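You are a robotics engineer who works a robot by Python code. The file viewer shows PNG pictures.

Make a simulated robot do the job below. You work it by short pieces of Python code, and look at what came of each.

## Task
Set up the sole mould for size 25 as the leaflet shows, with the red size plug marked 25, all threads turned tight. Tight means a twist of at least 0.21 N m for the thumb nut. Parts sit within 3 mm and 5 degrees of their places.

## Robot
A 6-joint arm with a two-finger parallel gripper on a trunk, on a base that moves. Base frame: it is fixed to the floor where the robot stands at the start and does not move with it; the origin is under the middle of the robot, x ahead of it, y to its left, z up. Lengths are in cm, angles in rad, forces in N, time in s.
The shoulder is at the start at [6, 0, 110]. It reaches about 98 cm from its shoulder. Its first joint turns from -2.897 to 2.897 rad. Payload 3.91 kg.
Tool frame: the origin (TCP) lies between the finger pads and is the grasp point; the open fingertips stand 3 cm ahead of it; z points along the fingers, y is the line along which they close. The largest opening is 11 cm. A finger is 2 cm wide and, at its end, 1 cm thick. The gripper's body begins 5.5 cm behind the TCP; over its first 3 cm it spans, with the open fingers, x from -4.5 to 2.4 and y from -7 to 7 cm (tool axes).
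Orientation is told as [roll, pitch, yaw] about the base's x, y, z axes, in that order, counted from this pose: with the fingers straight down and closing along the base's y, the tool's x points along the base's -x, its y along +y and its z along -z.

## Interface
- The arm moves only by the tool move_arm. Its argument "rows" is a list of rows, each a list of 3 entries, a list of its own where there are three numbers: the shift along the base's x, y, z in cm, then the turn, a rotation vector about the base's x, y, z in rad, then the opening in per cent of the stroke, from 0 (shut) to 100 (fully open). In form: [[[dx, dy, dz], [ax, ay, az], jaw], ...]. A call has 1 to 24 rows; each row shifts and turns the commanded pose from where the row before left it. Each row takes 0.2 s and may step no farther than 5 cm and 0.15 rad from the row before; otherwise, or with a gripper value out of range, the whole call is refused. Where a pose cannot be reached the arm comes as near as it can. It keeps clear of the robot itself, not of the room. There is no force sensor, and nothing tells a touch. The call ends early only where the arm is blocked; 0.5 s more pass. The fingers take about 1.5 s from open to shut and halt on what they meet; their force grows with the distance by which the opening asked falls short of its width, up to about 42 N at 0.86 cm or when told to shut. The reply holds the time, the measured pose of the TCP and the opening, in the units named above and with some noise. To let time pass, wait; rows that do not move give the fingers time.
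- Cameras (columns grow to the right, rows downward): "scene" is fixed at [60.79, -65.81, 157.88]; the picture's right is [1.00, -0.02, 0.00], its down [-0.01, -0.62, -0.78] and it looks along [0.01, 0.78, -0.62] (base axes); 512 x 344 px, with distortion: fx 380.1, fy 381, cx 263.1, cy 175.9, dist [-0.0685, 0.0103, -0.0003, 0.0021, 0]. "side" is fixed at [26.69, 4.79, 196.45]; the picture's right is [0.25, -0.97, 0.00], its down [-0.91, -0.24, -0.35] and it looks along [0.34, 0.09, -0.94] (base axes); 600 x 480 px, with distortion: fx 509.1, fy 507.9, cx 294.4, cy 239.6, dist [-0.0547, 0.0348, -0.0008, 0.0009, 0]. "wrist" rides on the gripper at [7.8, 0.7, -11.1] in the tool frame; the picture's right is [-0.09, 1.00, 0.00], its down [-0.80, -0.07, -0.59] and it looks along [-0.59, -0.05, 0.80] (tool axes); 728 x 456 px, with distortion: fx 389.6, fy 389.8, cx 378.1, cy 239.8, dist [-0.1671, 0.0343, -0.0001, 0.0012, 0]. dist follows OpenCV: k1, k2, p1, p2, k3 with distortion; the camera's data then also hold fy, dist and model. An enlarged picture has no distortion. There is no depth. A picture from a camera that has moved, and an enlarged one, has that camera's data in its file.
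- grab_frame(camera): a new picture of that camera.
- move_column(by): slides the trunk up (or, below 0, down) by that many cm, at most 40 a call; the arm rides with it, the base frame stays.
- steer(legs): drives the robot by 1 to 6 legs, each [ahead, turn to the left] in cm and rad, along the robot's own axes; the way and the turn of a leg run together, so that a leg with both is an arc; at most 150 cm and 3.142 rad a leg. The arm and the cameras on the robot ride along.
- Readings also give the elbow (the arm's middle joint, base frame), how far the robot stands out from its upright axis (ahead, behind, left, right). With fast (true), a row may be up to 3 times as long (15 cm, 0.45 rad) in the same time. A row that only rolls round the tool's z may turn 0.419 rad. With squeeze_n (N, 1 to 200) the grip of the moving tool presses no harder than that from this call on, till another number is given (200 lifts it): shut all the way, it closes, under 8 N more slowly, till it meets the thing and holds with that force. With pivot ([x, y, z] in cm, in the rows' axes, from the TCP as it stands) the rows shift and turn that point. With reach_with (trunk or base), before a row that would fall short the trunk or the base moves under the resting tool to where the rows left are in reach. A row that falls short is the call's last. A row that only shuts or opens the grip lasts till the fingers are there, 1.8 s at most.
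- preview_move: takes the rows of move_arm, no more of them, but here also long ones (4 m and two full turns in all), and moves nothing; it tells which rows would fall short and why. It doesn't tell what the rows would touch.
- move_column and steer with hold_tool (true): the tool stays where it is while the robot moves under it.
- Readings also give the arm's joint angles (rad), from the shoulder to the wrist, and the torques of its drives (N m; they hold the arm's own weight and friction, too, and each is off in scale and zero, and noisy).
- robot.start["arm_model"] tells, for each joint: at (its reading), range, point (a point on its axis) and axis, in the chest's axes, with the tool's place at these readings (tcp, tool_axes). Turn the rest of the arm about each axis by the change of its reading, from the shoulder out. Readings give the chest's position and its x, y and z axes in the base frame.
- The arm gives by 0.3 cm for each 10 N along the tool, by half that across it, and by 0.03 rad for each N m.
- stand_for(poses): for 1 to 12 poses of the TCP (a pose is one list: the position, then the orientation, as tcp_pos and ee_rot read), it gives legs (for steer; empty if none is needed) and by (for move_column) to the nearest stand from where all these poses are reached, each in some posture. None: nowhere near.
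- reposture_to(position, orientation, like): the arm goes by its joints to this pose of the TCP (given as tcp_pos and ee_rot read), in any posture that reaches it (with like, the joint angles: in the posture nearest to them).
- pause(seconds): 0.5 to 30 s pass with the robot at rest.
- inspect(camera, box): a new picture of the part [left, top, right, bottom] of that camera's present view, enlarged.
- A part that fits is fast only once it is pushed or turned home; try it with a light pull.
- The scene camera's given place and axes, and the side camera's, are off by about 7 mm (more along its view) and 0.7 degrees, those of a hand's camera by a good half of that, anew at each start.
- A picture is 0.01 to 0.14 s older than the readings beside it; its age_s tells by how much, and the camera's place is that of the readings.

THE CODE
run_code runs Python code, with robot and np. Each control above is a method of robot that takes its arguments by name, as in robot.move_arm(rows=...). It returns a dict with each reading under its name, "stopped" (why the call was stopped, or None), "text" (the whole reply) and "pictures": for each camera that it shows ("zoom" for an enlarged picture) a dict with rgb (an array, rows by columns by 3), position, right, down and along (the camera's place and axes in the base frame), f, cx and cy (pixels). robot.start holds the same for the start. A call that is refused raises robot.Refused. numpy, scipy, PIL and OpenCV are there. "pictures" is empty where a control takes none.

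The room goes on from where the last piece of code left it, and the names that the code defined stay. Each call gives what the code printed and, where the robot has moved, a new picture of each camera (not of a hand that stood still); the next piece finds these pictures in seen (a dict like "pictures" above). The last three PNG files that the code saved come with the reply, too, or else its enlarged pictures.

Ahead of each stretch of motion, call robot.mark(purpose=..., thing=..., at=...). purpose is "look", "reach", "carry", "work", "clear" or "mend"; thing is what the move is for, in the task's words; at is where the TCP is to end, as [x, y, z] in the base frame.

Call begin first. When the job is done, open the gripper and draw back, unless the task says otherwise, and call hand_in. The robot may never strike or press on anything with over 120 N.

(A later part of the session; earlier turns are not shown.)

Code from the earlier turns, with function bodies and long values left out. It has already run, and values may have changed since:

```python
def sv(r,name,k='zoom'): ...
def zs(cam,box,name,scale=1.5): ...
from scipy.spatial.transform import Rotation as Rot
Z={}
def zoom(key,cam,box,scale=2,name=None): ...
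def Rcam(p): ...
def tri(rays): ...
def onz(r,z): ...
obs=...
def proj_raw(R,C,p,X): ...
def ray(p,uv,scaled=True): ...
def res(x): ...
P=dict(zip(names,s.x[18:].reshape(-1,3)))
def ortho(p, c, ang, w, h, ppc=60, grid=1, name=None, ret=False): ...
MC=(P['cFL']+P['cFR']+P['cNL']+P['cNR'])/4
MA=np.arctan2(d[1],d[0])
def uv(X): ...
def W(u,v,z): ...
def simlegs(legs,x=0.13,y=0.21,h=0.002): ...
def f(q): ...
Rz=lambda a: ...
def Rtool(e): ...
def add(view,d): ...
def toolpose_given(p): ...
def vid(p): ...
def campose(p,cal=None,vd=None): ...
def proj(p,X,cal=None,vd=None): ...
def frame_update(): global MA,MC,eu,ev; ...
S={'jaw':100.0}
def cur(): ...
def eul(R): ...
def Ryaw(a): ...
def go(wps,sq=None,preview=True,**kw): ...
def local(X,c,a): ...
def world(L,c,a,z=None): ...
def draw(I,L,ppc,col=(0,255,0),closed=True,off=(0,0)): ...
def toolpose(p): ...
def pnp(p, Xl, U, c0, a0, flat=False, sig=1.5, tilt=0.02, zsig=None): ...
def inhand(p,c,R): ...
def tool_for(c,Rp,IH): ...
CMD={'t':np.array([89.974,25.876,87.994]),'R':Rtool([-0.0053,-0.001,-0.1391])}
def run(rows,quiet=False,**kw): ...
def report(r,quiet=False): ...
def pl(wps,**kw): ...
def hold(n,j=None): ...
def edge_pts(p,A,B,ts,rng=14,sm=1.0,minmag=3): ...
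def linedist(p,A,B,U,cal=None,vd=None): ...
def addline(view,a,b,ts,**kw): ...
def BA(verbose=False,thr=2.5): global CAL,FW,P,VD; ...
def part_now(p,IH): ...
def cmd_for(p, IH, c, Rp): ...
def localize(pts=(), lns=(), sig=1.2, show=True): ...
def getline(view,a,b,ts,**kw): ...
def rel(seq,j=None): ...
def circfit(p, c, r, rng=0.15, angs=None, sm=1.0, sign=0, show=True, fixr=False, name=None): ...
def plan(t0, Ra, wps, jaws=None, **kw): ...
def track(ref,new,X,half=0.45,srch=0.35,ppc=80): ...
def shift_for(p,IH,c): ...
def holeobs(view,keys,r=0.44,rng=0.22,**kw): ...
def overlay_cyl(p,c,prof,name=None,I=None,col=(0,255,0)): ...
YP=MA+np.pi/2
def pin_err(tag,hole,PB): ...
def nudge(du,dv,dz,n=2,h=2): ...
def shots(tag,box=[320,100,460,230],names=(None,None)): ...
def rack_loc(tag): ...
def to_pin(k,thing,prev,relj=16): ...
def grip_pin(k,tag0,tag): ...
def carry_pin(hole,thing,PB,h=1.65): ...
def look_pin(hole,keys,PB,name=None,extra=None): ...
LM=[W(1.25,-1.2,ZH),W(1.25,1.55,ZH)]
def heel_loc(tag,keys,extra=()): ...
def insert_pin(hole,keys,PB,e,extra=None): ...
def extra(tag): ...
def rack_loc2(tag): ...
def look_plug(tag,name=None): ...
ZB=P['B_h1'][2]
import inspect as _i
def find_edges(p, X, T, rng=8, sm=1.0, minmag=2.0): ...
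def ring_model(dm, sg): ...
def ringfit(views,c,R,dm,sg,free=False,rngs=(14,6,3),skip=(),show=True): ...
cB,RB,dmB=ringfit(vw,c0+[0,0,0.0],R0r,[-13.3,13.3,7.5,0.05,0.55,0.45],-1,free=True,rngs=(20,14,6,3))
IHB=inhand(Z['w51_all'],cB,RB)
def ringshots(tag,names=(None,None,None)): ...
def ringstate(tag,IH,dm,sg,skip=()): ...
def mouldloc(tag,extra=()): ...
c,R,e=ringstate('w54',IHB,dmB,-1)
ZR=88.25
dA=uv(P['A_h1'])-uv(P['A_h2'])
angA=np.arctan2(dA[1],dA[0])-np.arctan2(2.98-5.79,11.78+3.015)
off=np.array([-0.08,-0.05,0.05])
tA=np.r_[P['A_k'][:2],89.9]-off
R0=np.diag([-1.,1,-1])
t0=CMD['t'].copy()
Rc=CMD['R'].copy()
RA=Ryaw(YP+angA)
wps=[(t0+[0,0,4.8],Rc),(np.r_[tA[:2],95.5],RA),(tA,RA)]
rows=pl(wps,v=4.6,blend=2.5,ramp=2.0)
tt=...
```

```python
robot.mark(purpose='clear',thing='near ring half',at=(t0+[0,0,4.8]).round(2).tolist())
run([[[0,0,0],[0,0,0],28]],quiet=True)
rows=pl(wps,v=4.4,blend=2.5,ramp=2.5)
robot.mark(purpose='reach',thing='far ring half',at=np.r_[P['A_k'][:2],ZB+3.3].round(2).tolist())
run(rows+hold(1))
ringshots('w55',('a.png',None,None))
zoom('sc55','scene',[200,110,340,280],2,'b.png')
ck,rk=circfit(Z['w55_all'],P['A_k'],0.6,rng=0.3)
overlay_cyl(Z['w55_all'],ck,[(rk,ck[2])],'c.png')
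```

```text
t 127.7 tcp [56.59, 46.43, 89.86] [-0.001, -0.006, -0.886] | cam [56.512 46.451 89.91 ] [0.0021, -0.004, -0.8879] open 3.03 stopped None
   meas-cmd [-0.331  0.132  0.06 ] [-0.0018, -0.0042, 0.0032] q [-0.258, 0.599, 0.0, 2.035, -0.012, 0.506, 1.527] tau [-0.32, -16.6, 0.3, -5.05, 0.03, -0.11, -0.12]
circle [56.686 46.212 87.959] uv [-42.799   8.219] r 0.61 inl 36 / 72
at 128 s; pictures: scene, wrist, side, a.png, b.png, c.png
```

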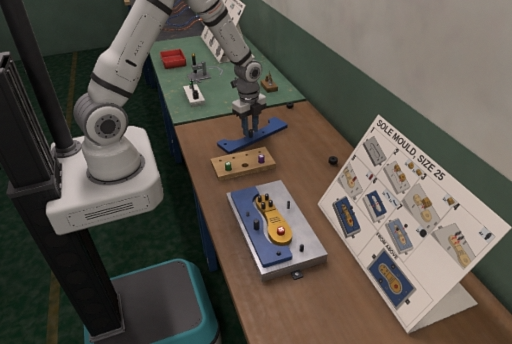

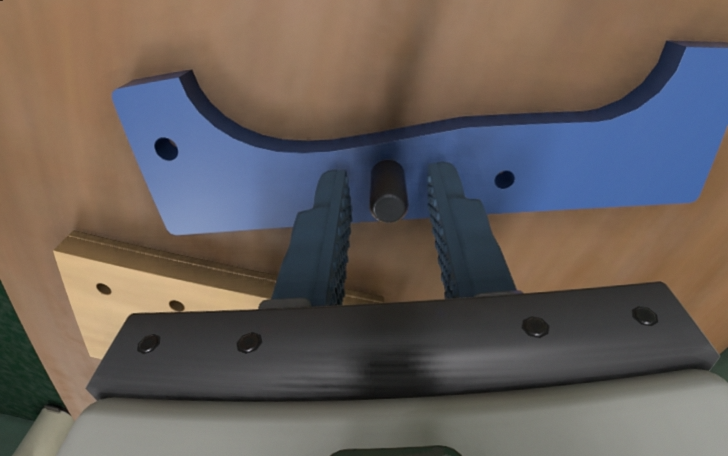

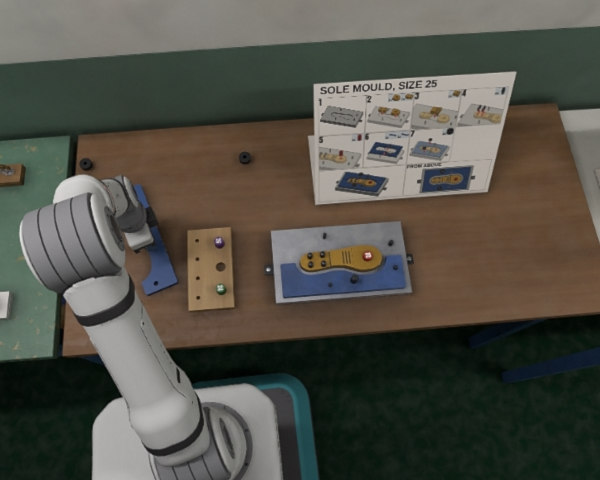

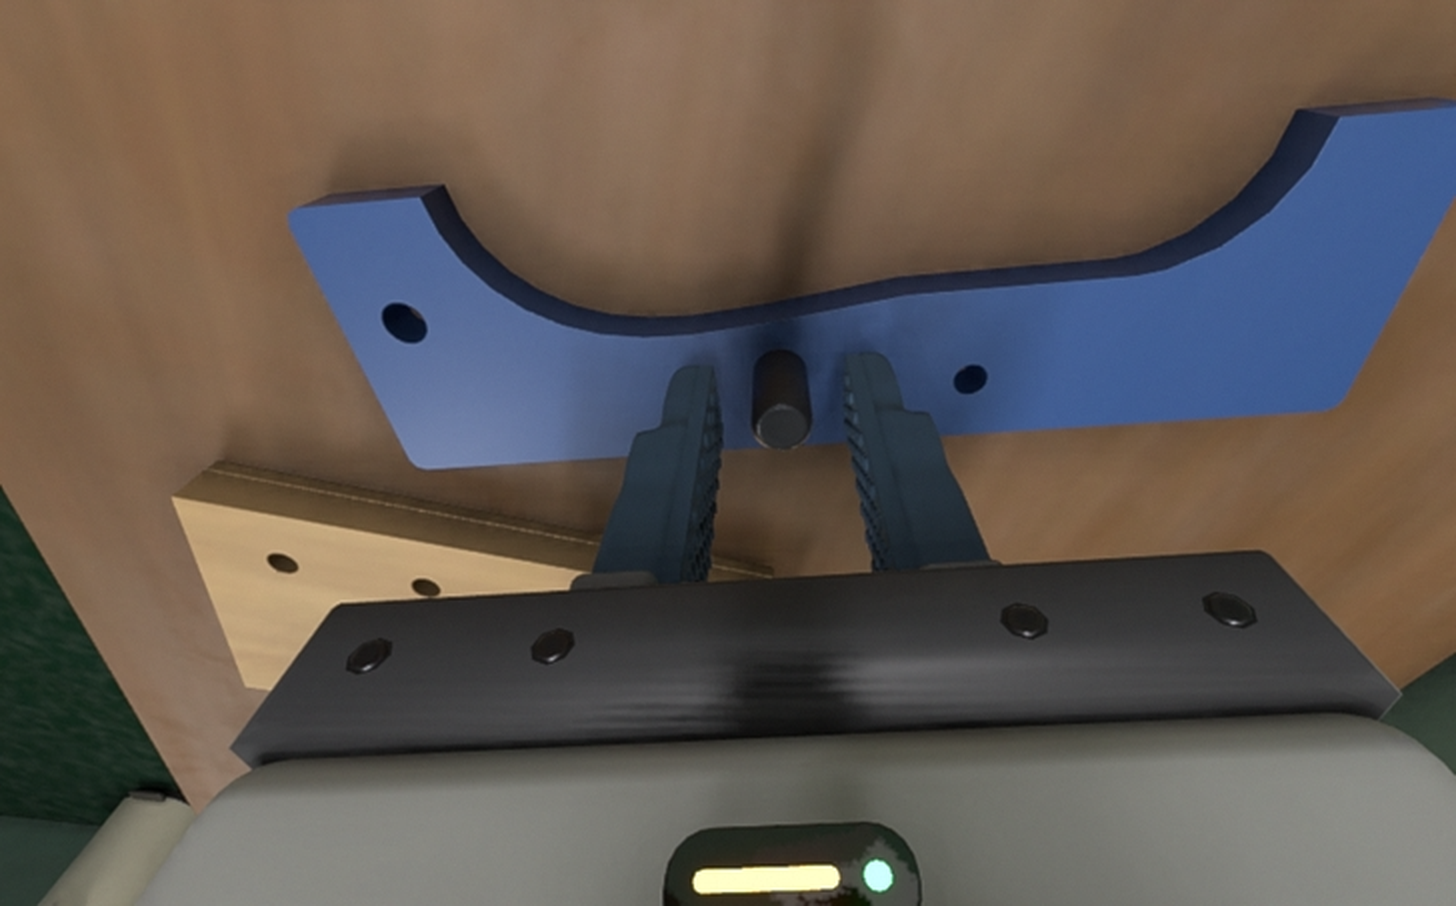

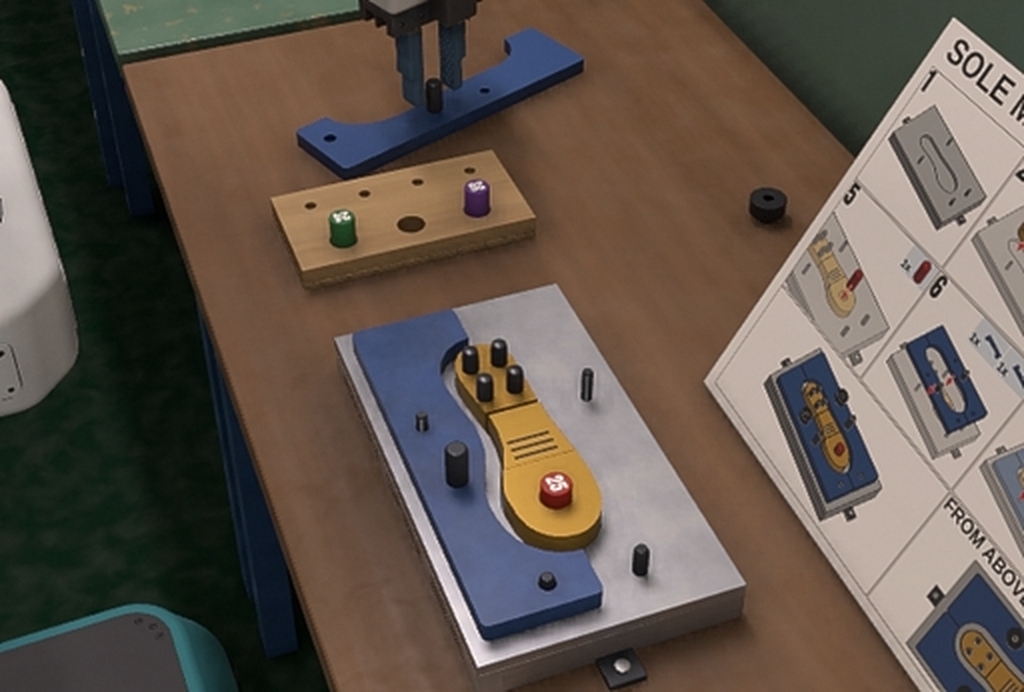

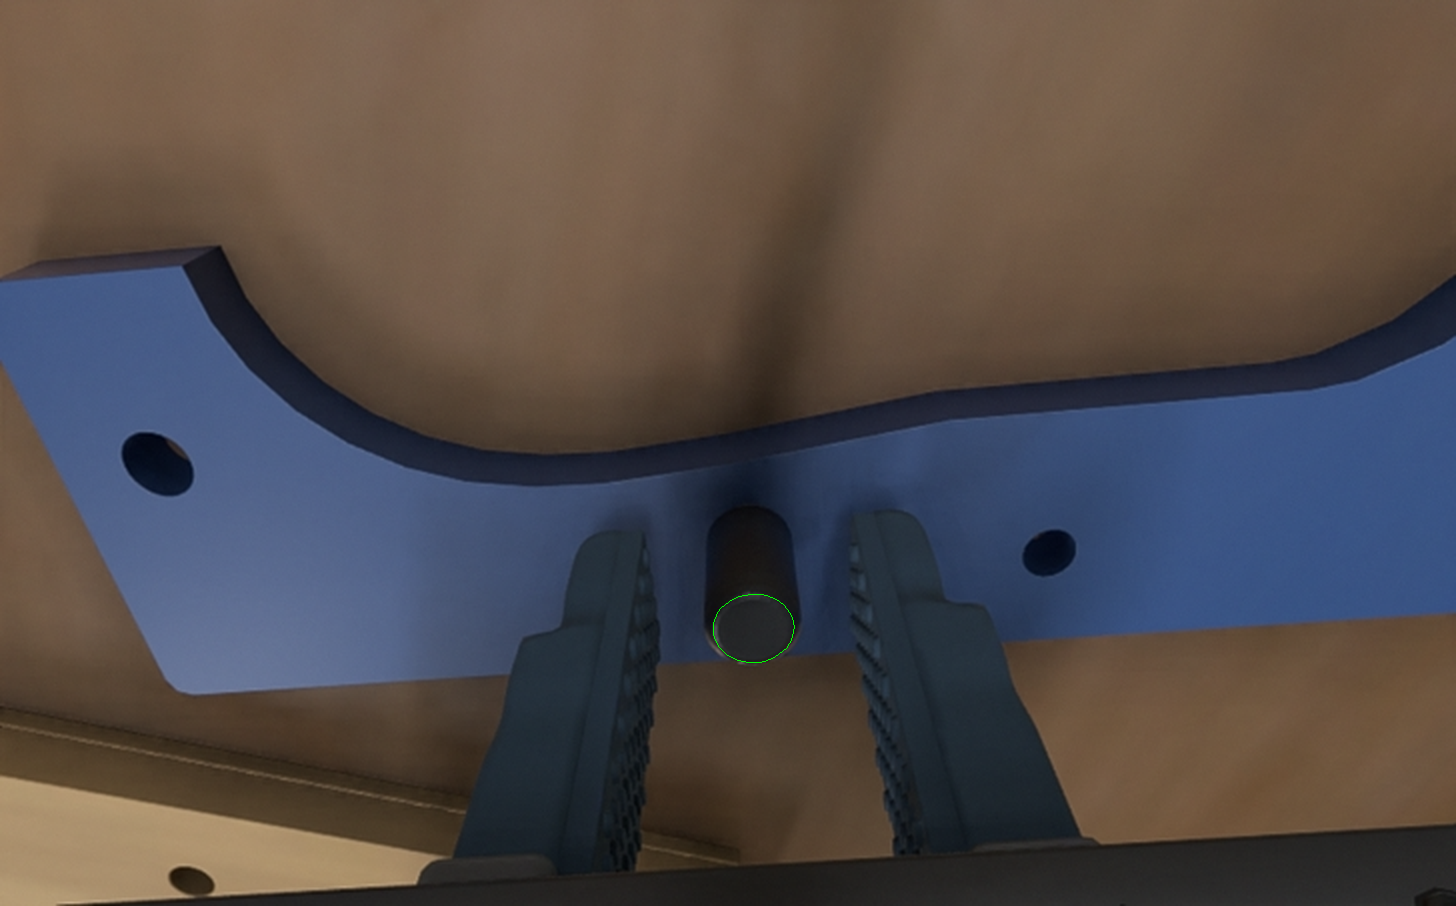

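```python
def ringshots(tag,names=(None,None,None)):
    zoom(tag+'_full','wrist',[0,0,728,456],2,names[0]);zoom(tag+'_all','wrist',[130,0,630,310],2)
    zoom(tag+'_L','wrist',[90,70,300,260],2,names[1]);zoom(tag+'_R','wrist',[470,25,728,230],2,names[2])
ringshots('w55')
RAp=Rz(MA+angA); c0=P['A_h2']-RAp@np.array([-3.015,5.79,0])
cA,RAp,dmA=ringfit(['w55_L','w55_R','w55_all'],c0,RAp,dmB,1,free=True,rngs=(24,14,6,3))
t,R=toolpose(Z['w55_all'])
ck,rk=circfit(Z['w55_all'],np.r_[ck[:2],cA[2]+2.66],0.6,rng=0.15)
print('knob local',RAp.T@(ck-cA),'in tool',R.T@(ck-t),'ring top below tcp',t[2]-cA[2])
print('B knob local',RB.T@(circfit(Z['w51_all'],np.r_[P['B_k'][:2],cB[2]+2.66],0.6,rng=0.2)[0]-cB))
```

```text
ring c [-48.442   8.514  85.249] rot(uv axes) [-0.0001, 0.0032, -1.2282] dm [-13.522  13.479   7.583   0.055   0.556   0.453]
  res {np.str_('h1'): (40, 0.21), np.str_('h2'): (40, 0.12), np.str_('l'): (12, 0.03), np.str_('o'): (40, 0.18), np.str_('r'): (23, 0.02), np.str_('sl'): (8, 0.17), np.str_('sr'): (16, 0.19)}
circle [56.701 46.179 87.909] uv [-42.764   8.222] r 0.609 inl 34 / 72
knob local [2.176 5.246 2.675] in tool [-0.322 -0.029  2.002] ring top below tcp 4.661109077811986
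circle [74.538 26.518 87.77 ] uv [-18.331  18.603] r 0.636 inl 36 / 72
B knob local [ 2.186 -5.142  2.661]
at 128 s; pictures: 375_zoom.png, 376_zoom.png, 377_zoom.png
```

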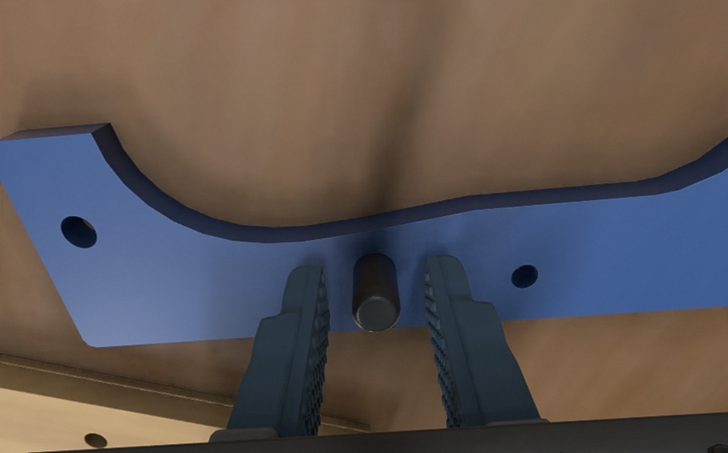

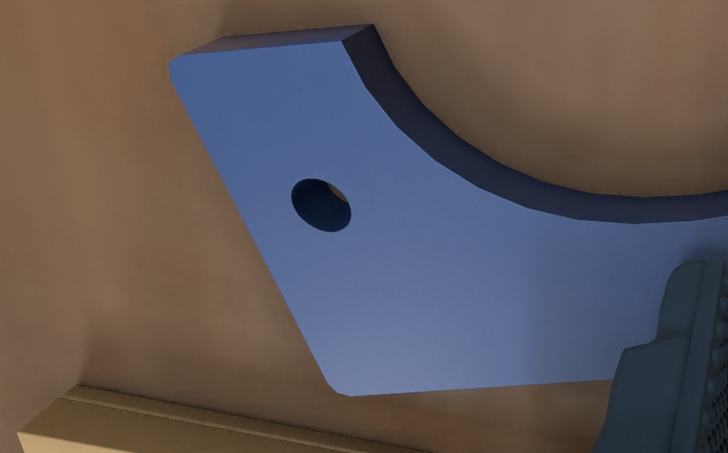

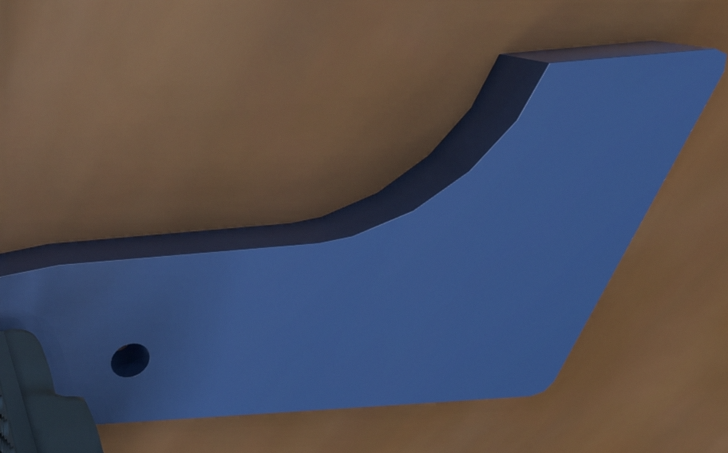

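```python
t0=CMD['t'].copy();Rc=CMD['R'].copy()
d=Rc@np.array([-0.18,-0.02,1.3])
run(rel([(t0+d*[0.7,0.7,0.55],Rc),(t0+d,Rc)])+hold(1)+[[[0,0,0],[0,0,0],0]])
ringshots('w56',('a.png',None,None))
cA,RAp,_=ringfit(['w56_L','w56_R','w56_all'],cA,RAp,dmA,1,rngs=(24,14,6,3))
IHA=inhand(Z['w56_all'],cA,RAp); print(IHA[0],Rot.from_matrix(IHA[1]@IHB[1].T).as_rotvec())
cT=np.r_[MC[:2],ZR]
tT,RT=tool_for(cT,Rz(MA),IHA); print(tT,uv(tT),eul(RT),YP)
zoom('w56_p','wrist',[320,130,460,260],2,'b.png')
```

```text
t 129.2 tcp [56.75, 46.09, 88.69] [-0.001, -0.006, -0.886] | cam [56.814 46.077 88.655] [0.0008, -0.0045, -0.8878] open 1.46 stopped None
   meas-cmd [-0.126 -0.089  0.105] [-0.003, -0.0035, 0.0032] q [-0.248, 0.627, 0.0, 2.033, -0.012, 0.48, 1.517] tau [-0.37, -17.74, 0.33, -4.96, 0.09, -0.07, -0.12]
ring c [-48.433   8.53   85.266] rot(uv axes) [-0.0005, 0.0024, -1.228] dm [-13.522  13.479   7.583   0.055   0.556   0.453]
  res {np.str_('h1'): (40, 0.2), np.str_('h2'): (40, 0.12), np.str_('l'): (8, 0.18), np.str_('o'): (44, 0.19), np.str_('r'): (19, 0.03), np.str_('sl'): (5, 0.09), np.str_('sr'): (12, 0.19)}
[5.39  2.196 3.366] [-0.001  0.007  0.007]
[68.791  2.813 91.651] [ 2.166  5.38  91.651] [-0.001 -0.006  0.34 ] 0.3349791341739736
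at 129 s; pictures: scene, wrist, side, a.png, b.png
```

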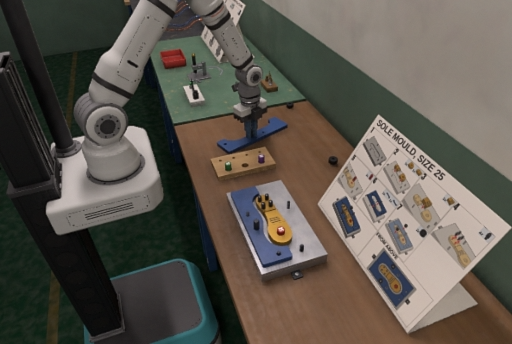

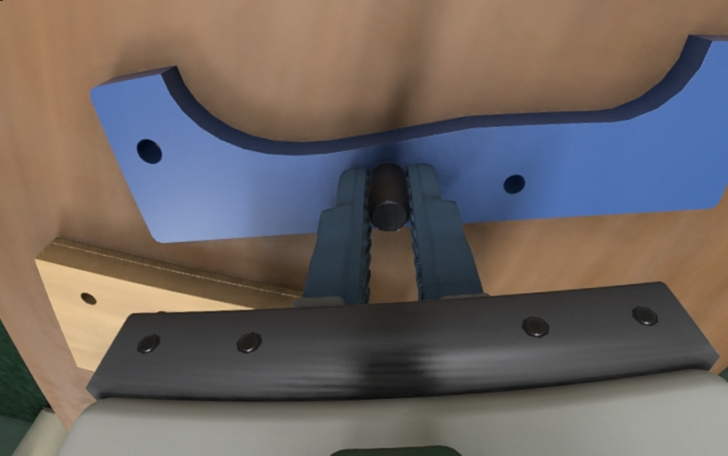

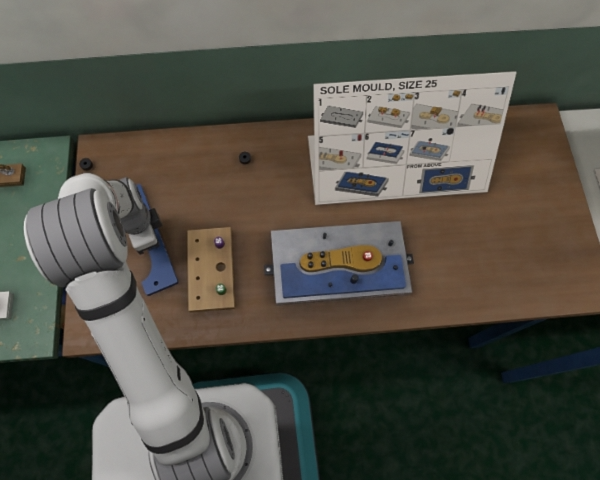

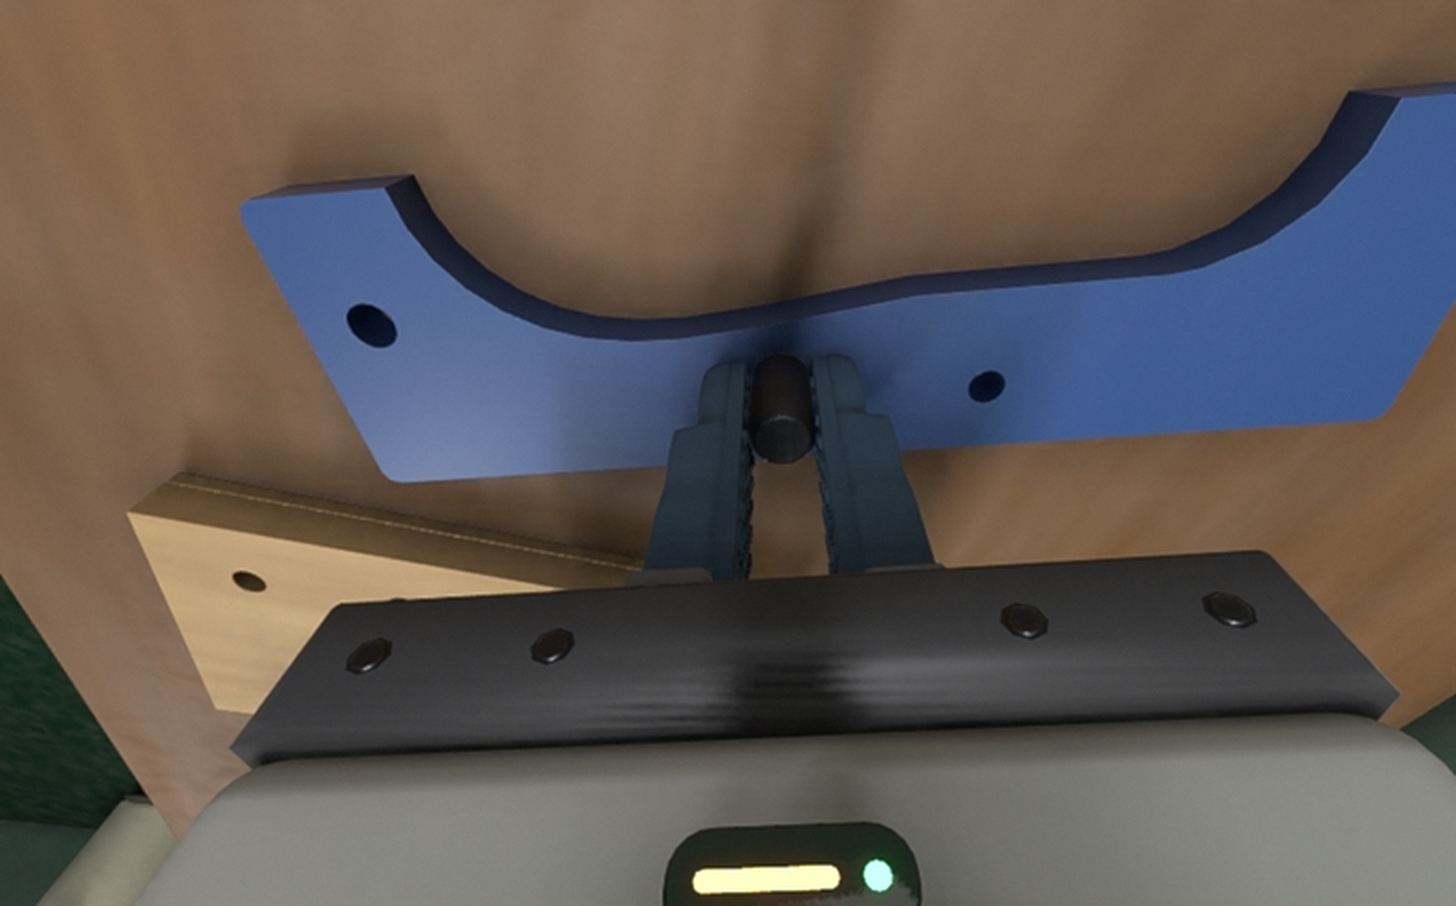

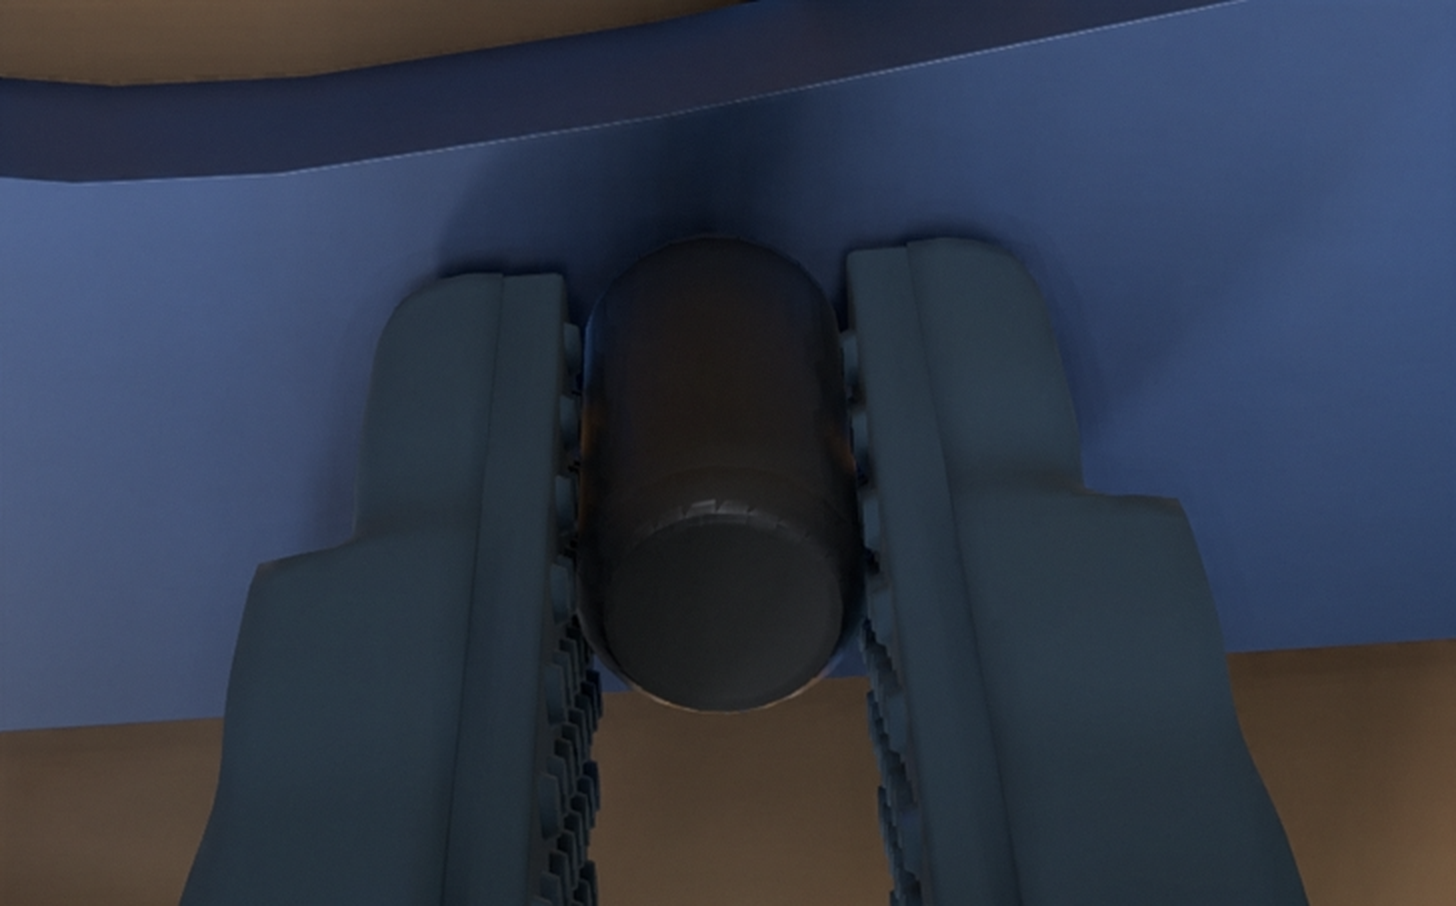

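```python
RTf=Ryaw(0.337)
off=np.array([-0.05,-0.04,-0.03])
hov=tT+[0,0,3.45]-off
u0,v0,_=uv(CMD['t'])
wps=[(W(u0,v0,96.6),CMD['R']),(W(-8,5.5,97.0),RTf),(np.r_[hov[:2],96.9],RTf),(hov,RTf)]
rows=pl(wps,v=3.4,w=0.11,blend=3.0,ramp=3.0)
tt=CMD['t'].copy()
for r_ in rows: tt=tt+r_[0]; print(uv(tt).round(2),round(r_[1][2],3))
robot.mark(purpose='carry',thing='far ring half',at=tT.round(2).tolist())
run(rows+hold(1))
ringshots('w57',('a.png',None,None))
zoom('sc57','scene',[225,170,335,280],2,'b.png')
zoom('sd57','side',[260,210,430,320],2,'c.png')
c,R,e=ringstate('w57',IHA,dmA,1)
I2=inhand(Z['w57_all'],c,R); print('in-hand change',(I2[0]-IHA[0]).round(3),Rot.from_matrix(I2[1]@IHA[1].T).as_rotvec().round(4).tolist())
```

```text
[-42.67   8.44  89.1 ] 0.0
[-42.67   8.44  90.74] 0.0
[-42.67   8.44  93.48] 0.0
[-41.34   8.33  96.28] 0.047
[-38.35   8.08  96.65] 0.106
[-35.35   7.82  96.68] 0.106
[-32.35   7.57  96.72] 0.106
[-29.35   7.31  96.75] 0.106
[-26.34   7.06  96.79] 0.106
[-23.34   6.8   96.82] 0.106
[-20.34   6.55  96.86] 0.106
[-17.34   6.29  96.89] 0.106
[-14.34   6.04  96.93] 0.106
[-11.34   5.78  96.96] 0.106
[-8.12  5.56 96.98] 0.09
[-4.84  5.48 96.97] 0.029
[-1.55  5.46 96.94] 0.0
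[ 1.17  5.45 96.74] 0.0
[ 2.14  5.44 95.68] 0.0
[ 2.14  5.44 95.13] 0.0
t 133.6 tcp [68.85, 2.75, 94.96] [-0.005, -0.001, 0.336] | cam [68.891  2.918 95.086] [-0.0063, 0.0011, 0.3358] open 1.46 stopped None
   meas-cmd [ 0.05   0.064 -0.044] [-0.0063, -0.0011, -0.0012] q [0.677, 0.595, 0.0, 1.831, -0.005, 0.71, -0.641] tau [0.01, -21.38, 0.3, -7.58, 0.04, -0.11, -0.11]
ring c [-0.114  0.142 91.697] rot(uv axes) [-0.0056, -0.0082, -0.0123] dm [-13.522  13.479   7.583   0.055   0.556   0.453]
  res {np.str_('h1'): (38, 0.22), np.str_('h2'): (40, 0.23), np.str_('l'): (8, 0.13), np.str_('o'): (44, 0.17), np.str_('r'): (19, 0.03), np.str_('sl'): (5, 0.18), np.str_('sr'): (12, 0.19)}
stud hole bottom - top of it [-0.037  0.172  1.024]
dowel hole bottom - top of it [-0.064 -0.025  1.636]
tool true-cmd [ 0.05   0.064 -0.044] [-0.0063, -0.0011, -0.0012]
in-hand change [-0.029  0.044  0.014] [0.0026, -0.0016, 0.008]
at 134 s; pictures: scene, wrist, side, a.png, b.png, c.png
```

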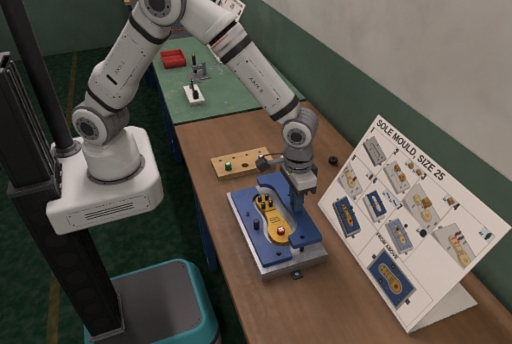

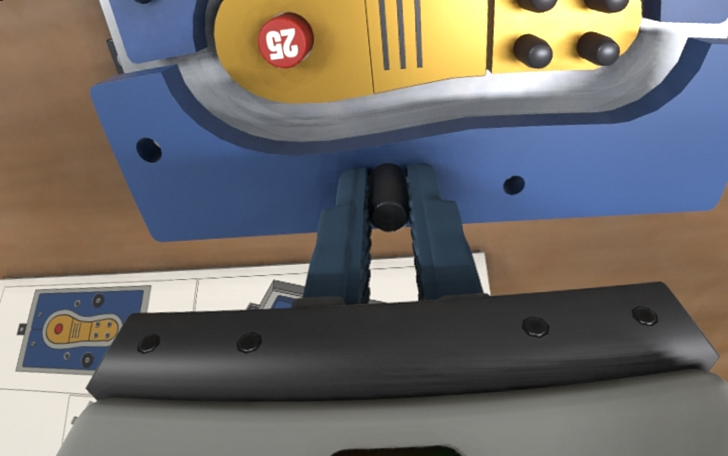

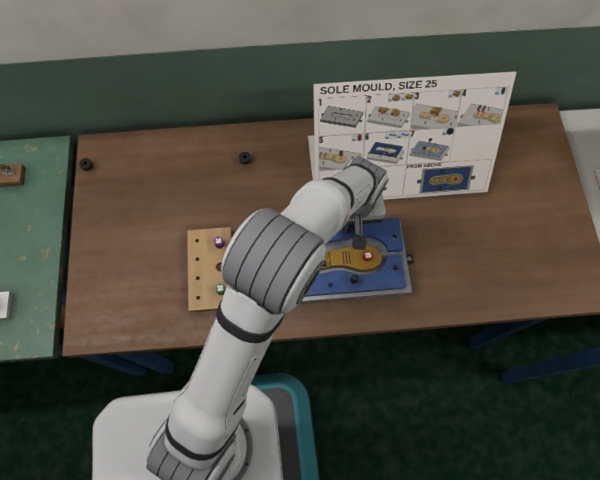

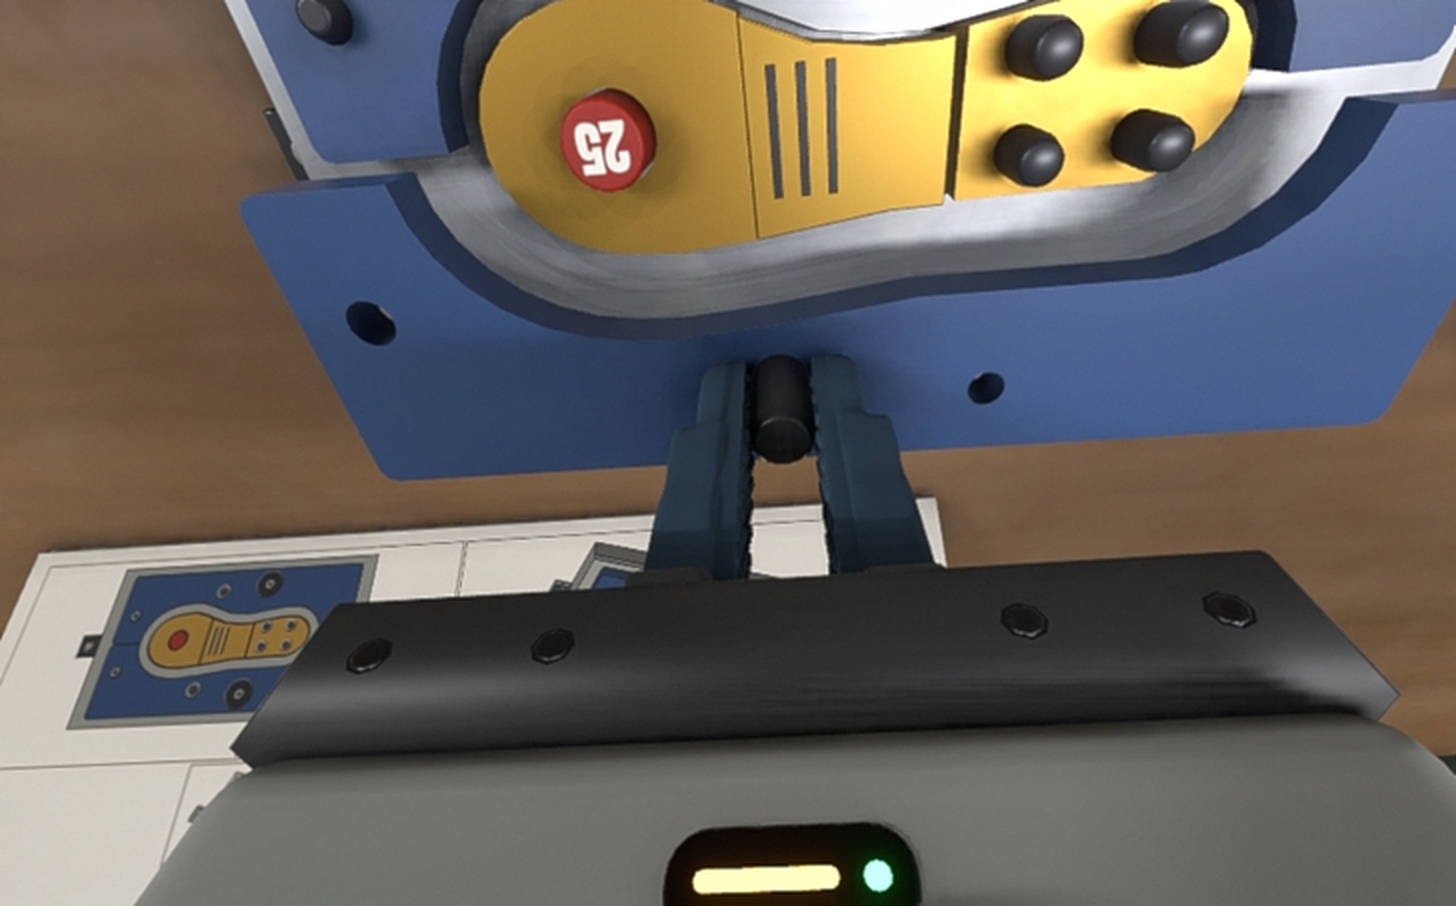

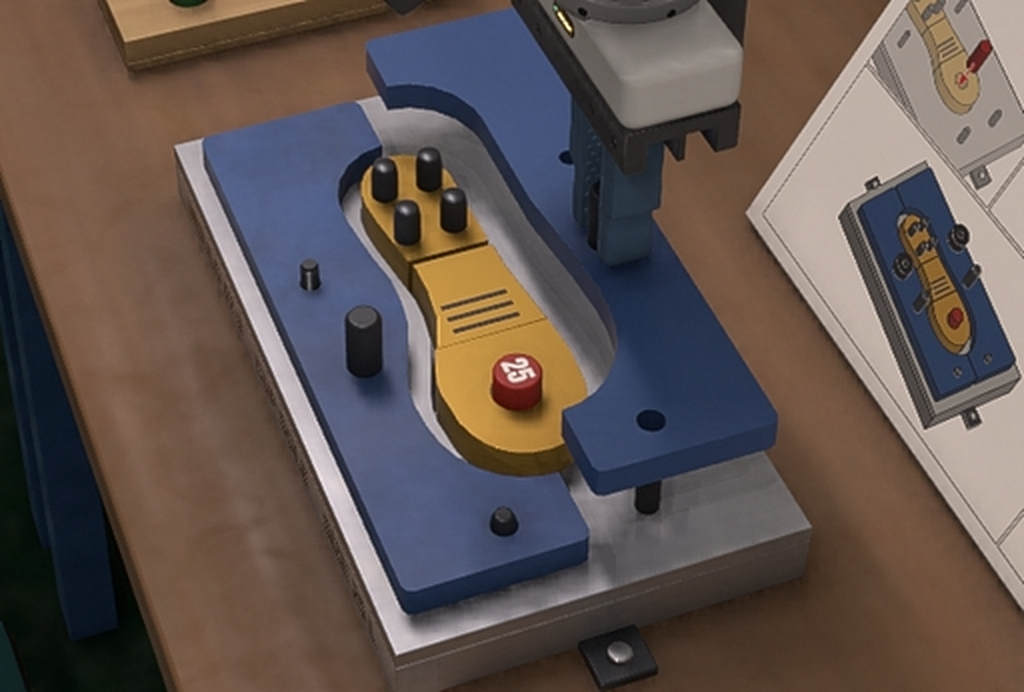

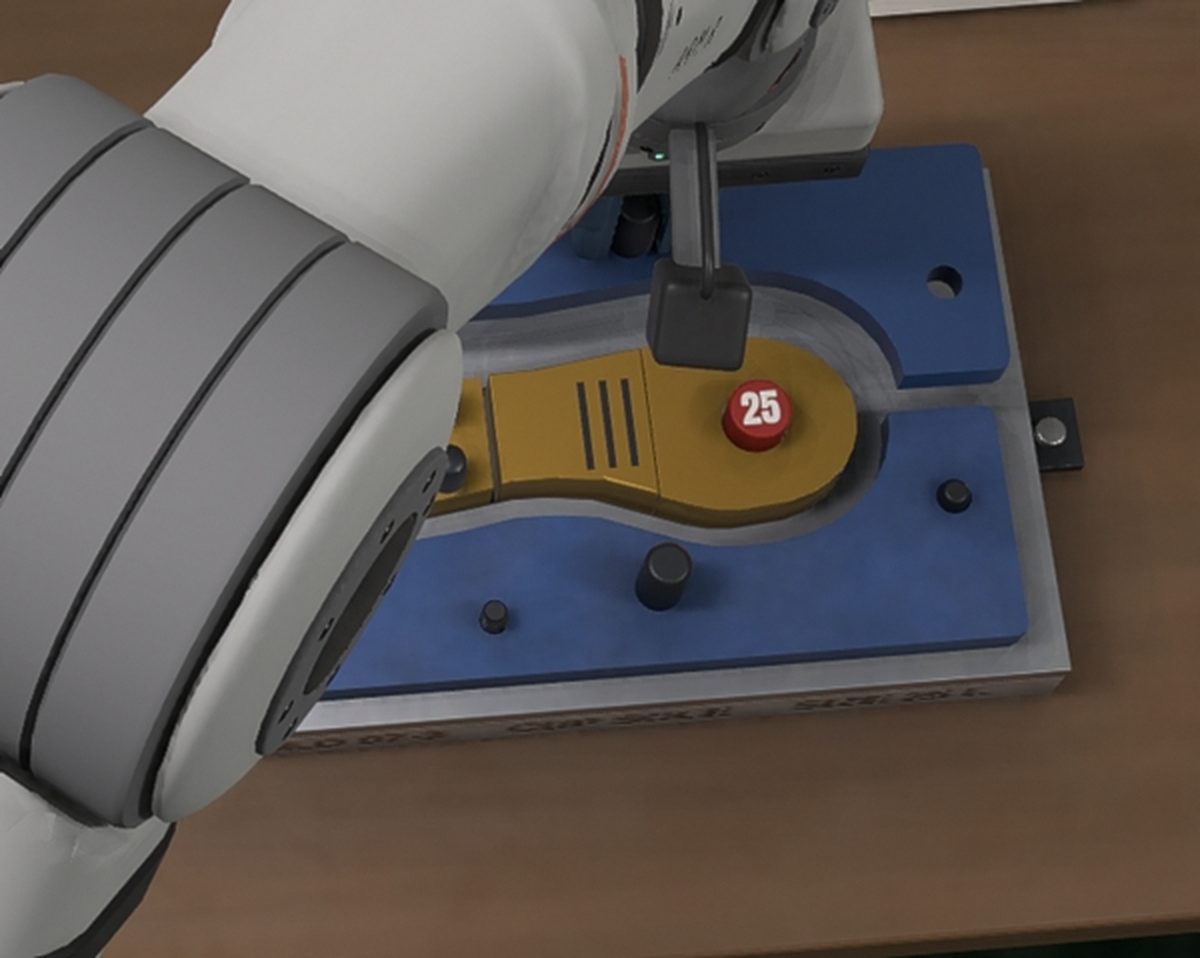

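```python
cBs=W(0.056,0.005,ZR);RBs=Rz(MA+0.0015)
for k,l in {'bSL0':(-12.7,-0.046),'bSL1':(-10.6,-0.046),'bSR0':(10.4,-0.046),'bSR1':(12.7,-0.046),'bR0':(13.483,-0.9),'bR1':(13.483,-3.2)}.items(): P[k]=cBs+RBs@np.r_[l,0]
def loc_far(tag,names=(None,None,None),dn=None):
    zoom(tag+'_a','wrist',[90,0,260,110],2,names[0]);zoom(tag+'_b','wrist',[340,0,520,110],2,names[1]);zoom(tag+'_c','wrist',[590,0,728,90],2,names[2])
    L=[]
    L+=getline(tag+'_a','bSR0','bSR1',np.linspace(0,1,8),rng=12)
    L+=getline(tag+'_a','bR0','bR1',np.linspace(0,1,8),rng=12)
    L+=getline(tag+'_c','bSL0','bSL1',np.linspace(0,1,8),rng=12)
    L+=getline(tag+'_a','cNR','cFR',np.linspace(0.32,0.42,8),rng=12)
    pts=[track('w47_all',tag+'_b',LM[i],half=0.4,srch=0.3) for i in (0,1)]
    return pts,L
pts,L=loc_far('w57',('a.png','b.png','c.png'))
print(proj(Z['w57_a'],P['dN']))
```

```text
w57_a bSR0 bSR1 8 / 8 [ -9.1  -9.3 -10.1  -9.6]
w57_a bR0 bR1 7 / 7 [3.1 3.4 3.5 3.6]
w57_c bSL0 bSL1 8 / 8 [-17.1 -17.  -16.8 -16.8]
w57_a cNR cFR 7 / 7 [-4.4 -4.  -3.9 -3.6]
track 0.24 -0.063 0.3 [489.4  69.6]
track 0.95 -0.063 0.09 [510.4 579.7]
[[422.9   -35.291]]
at 134 s; pictures: a.png, b.png, c.png
```

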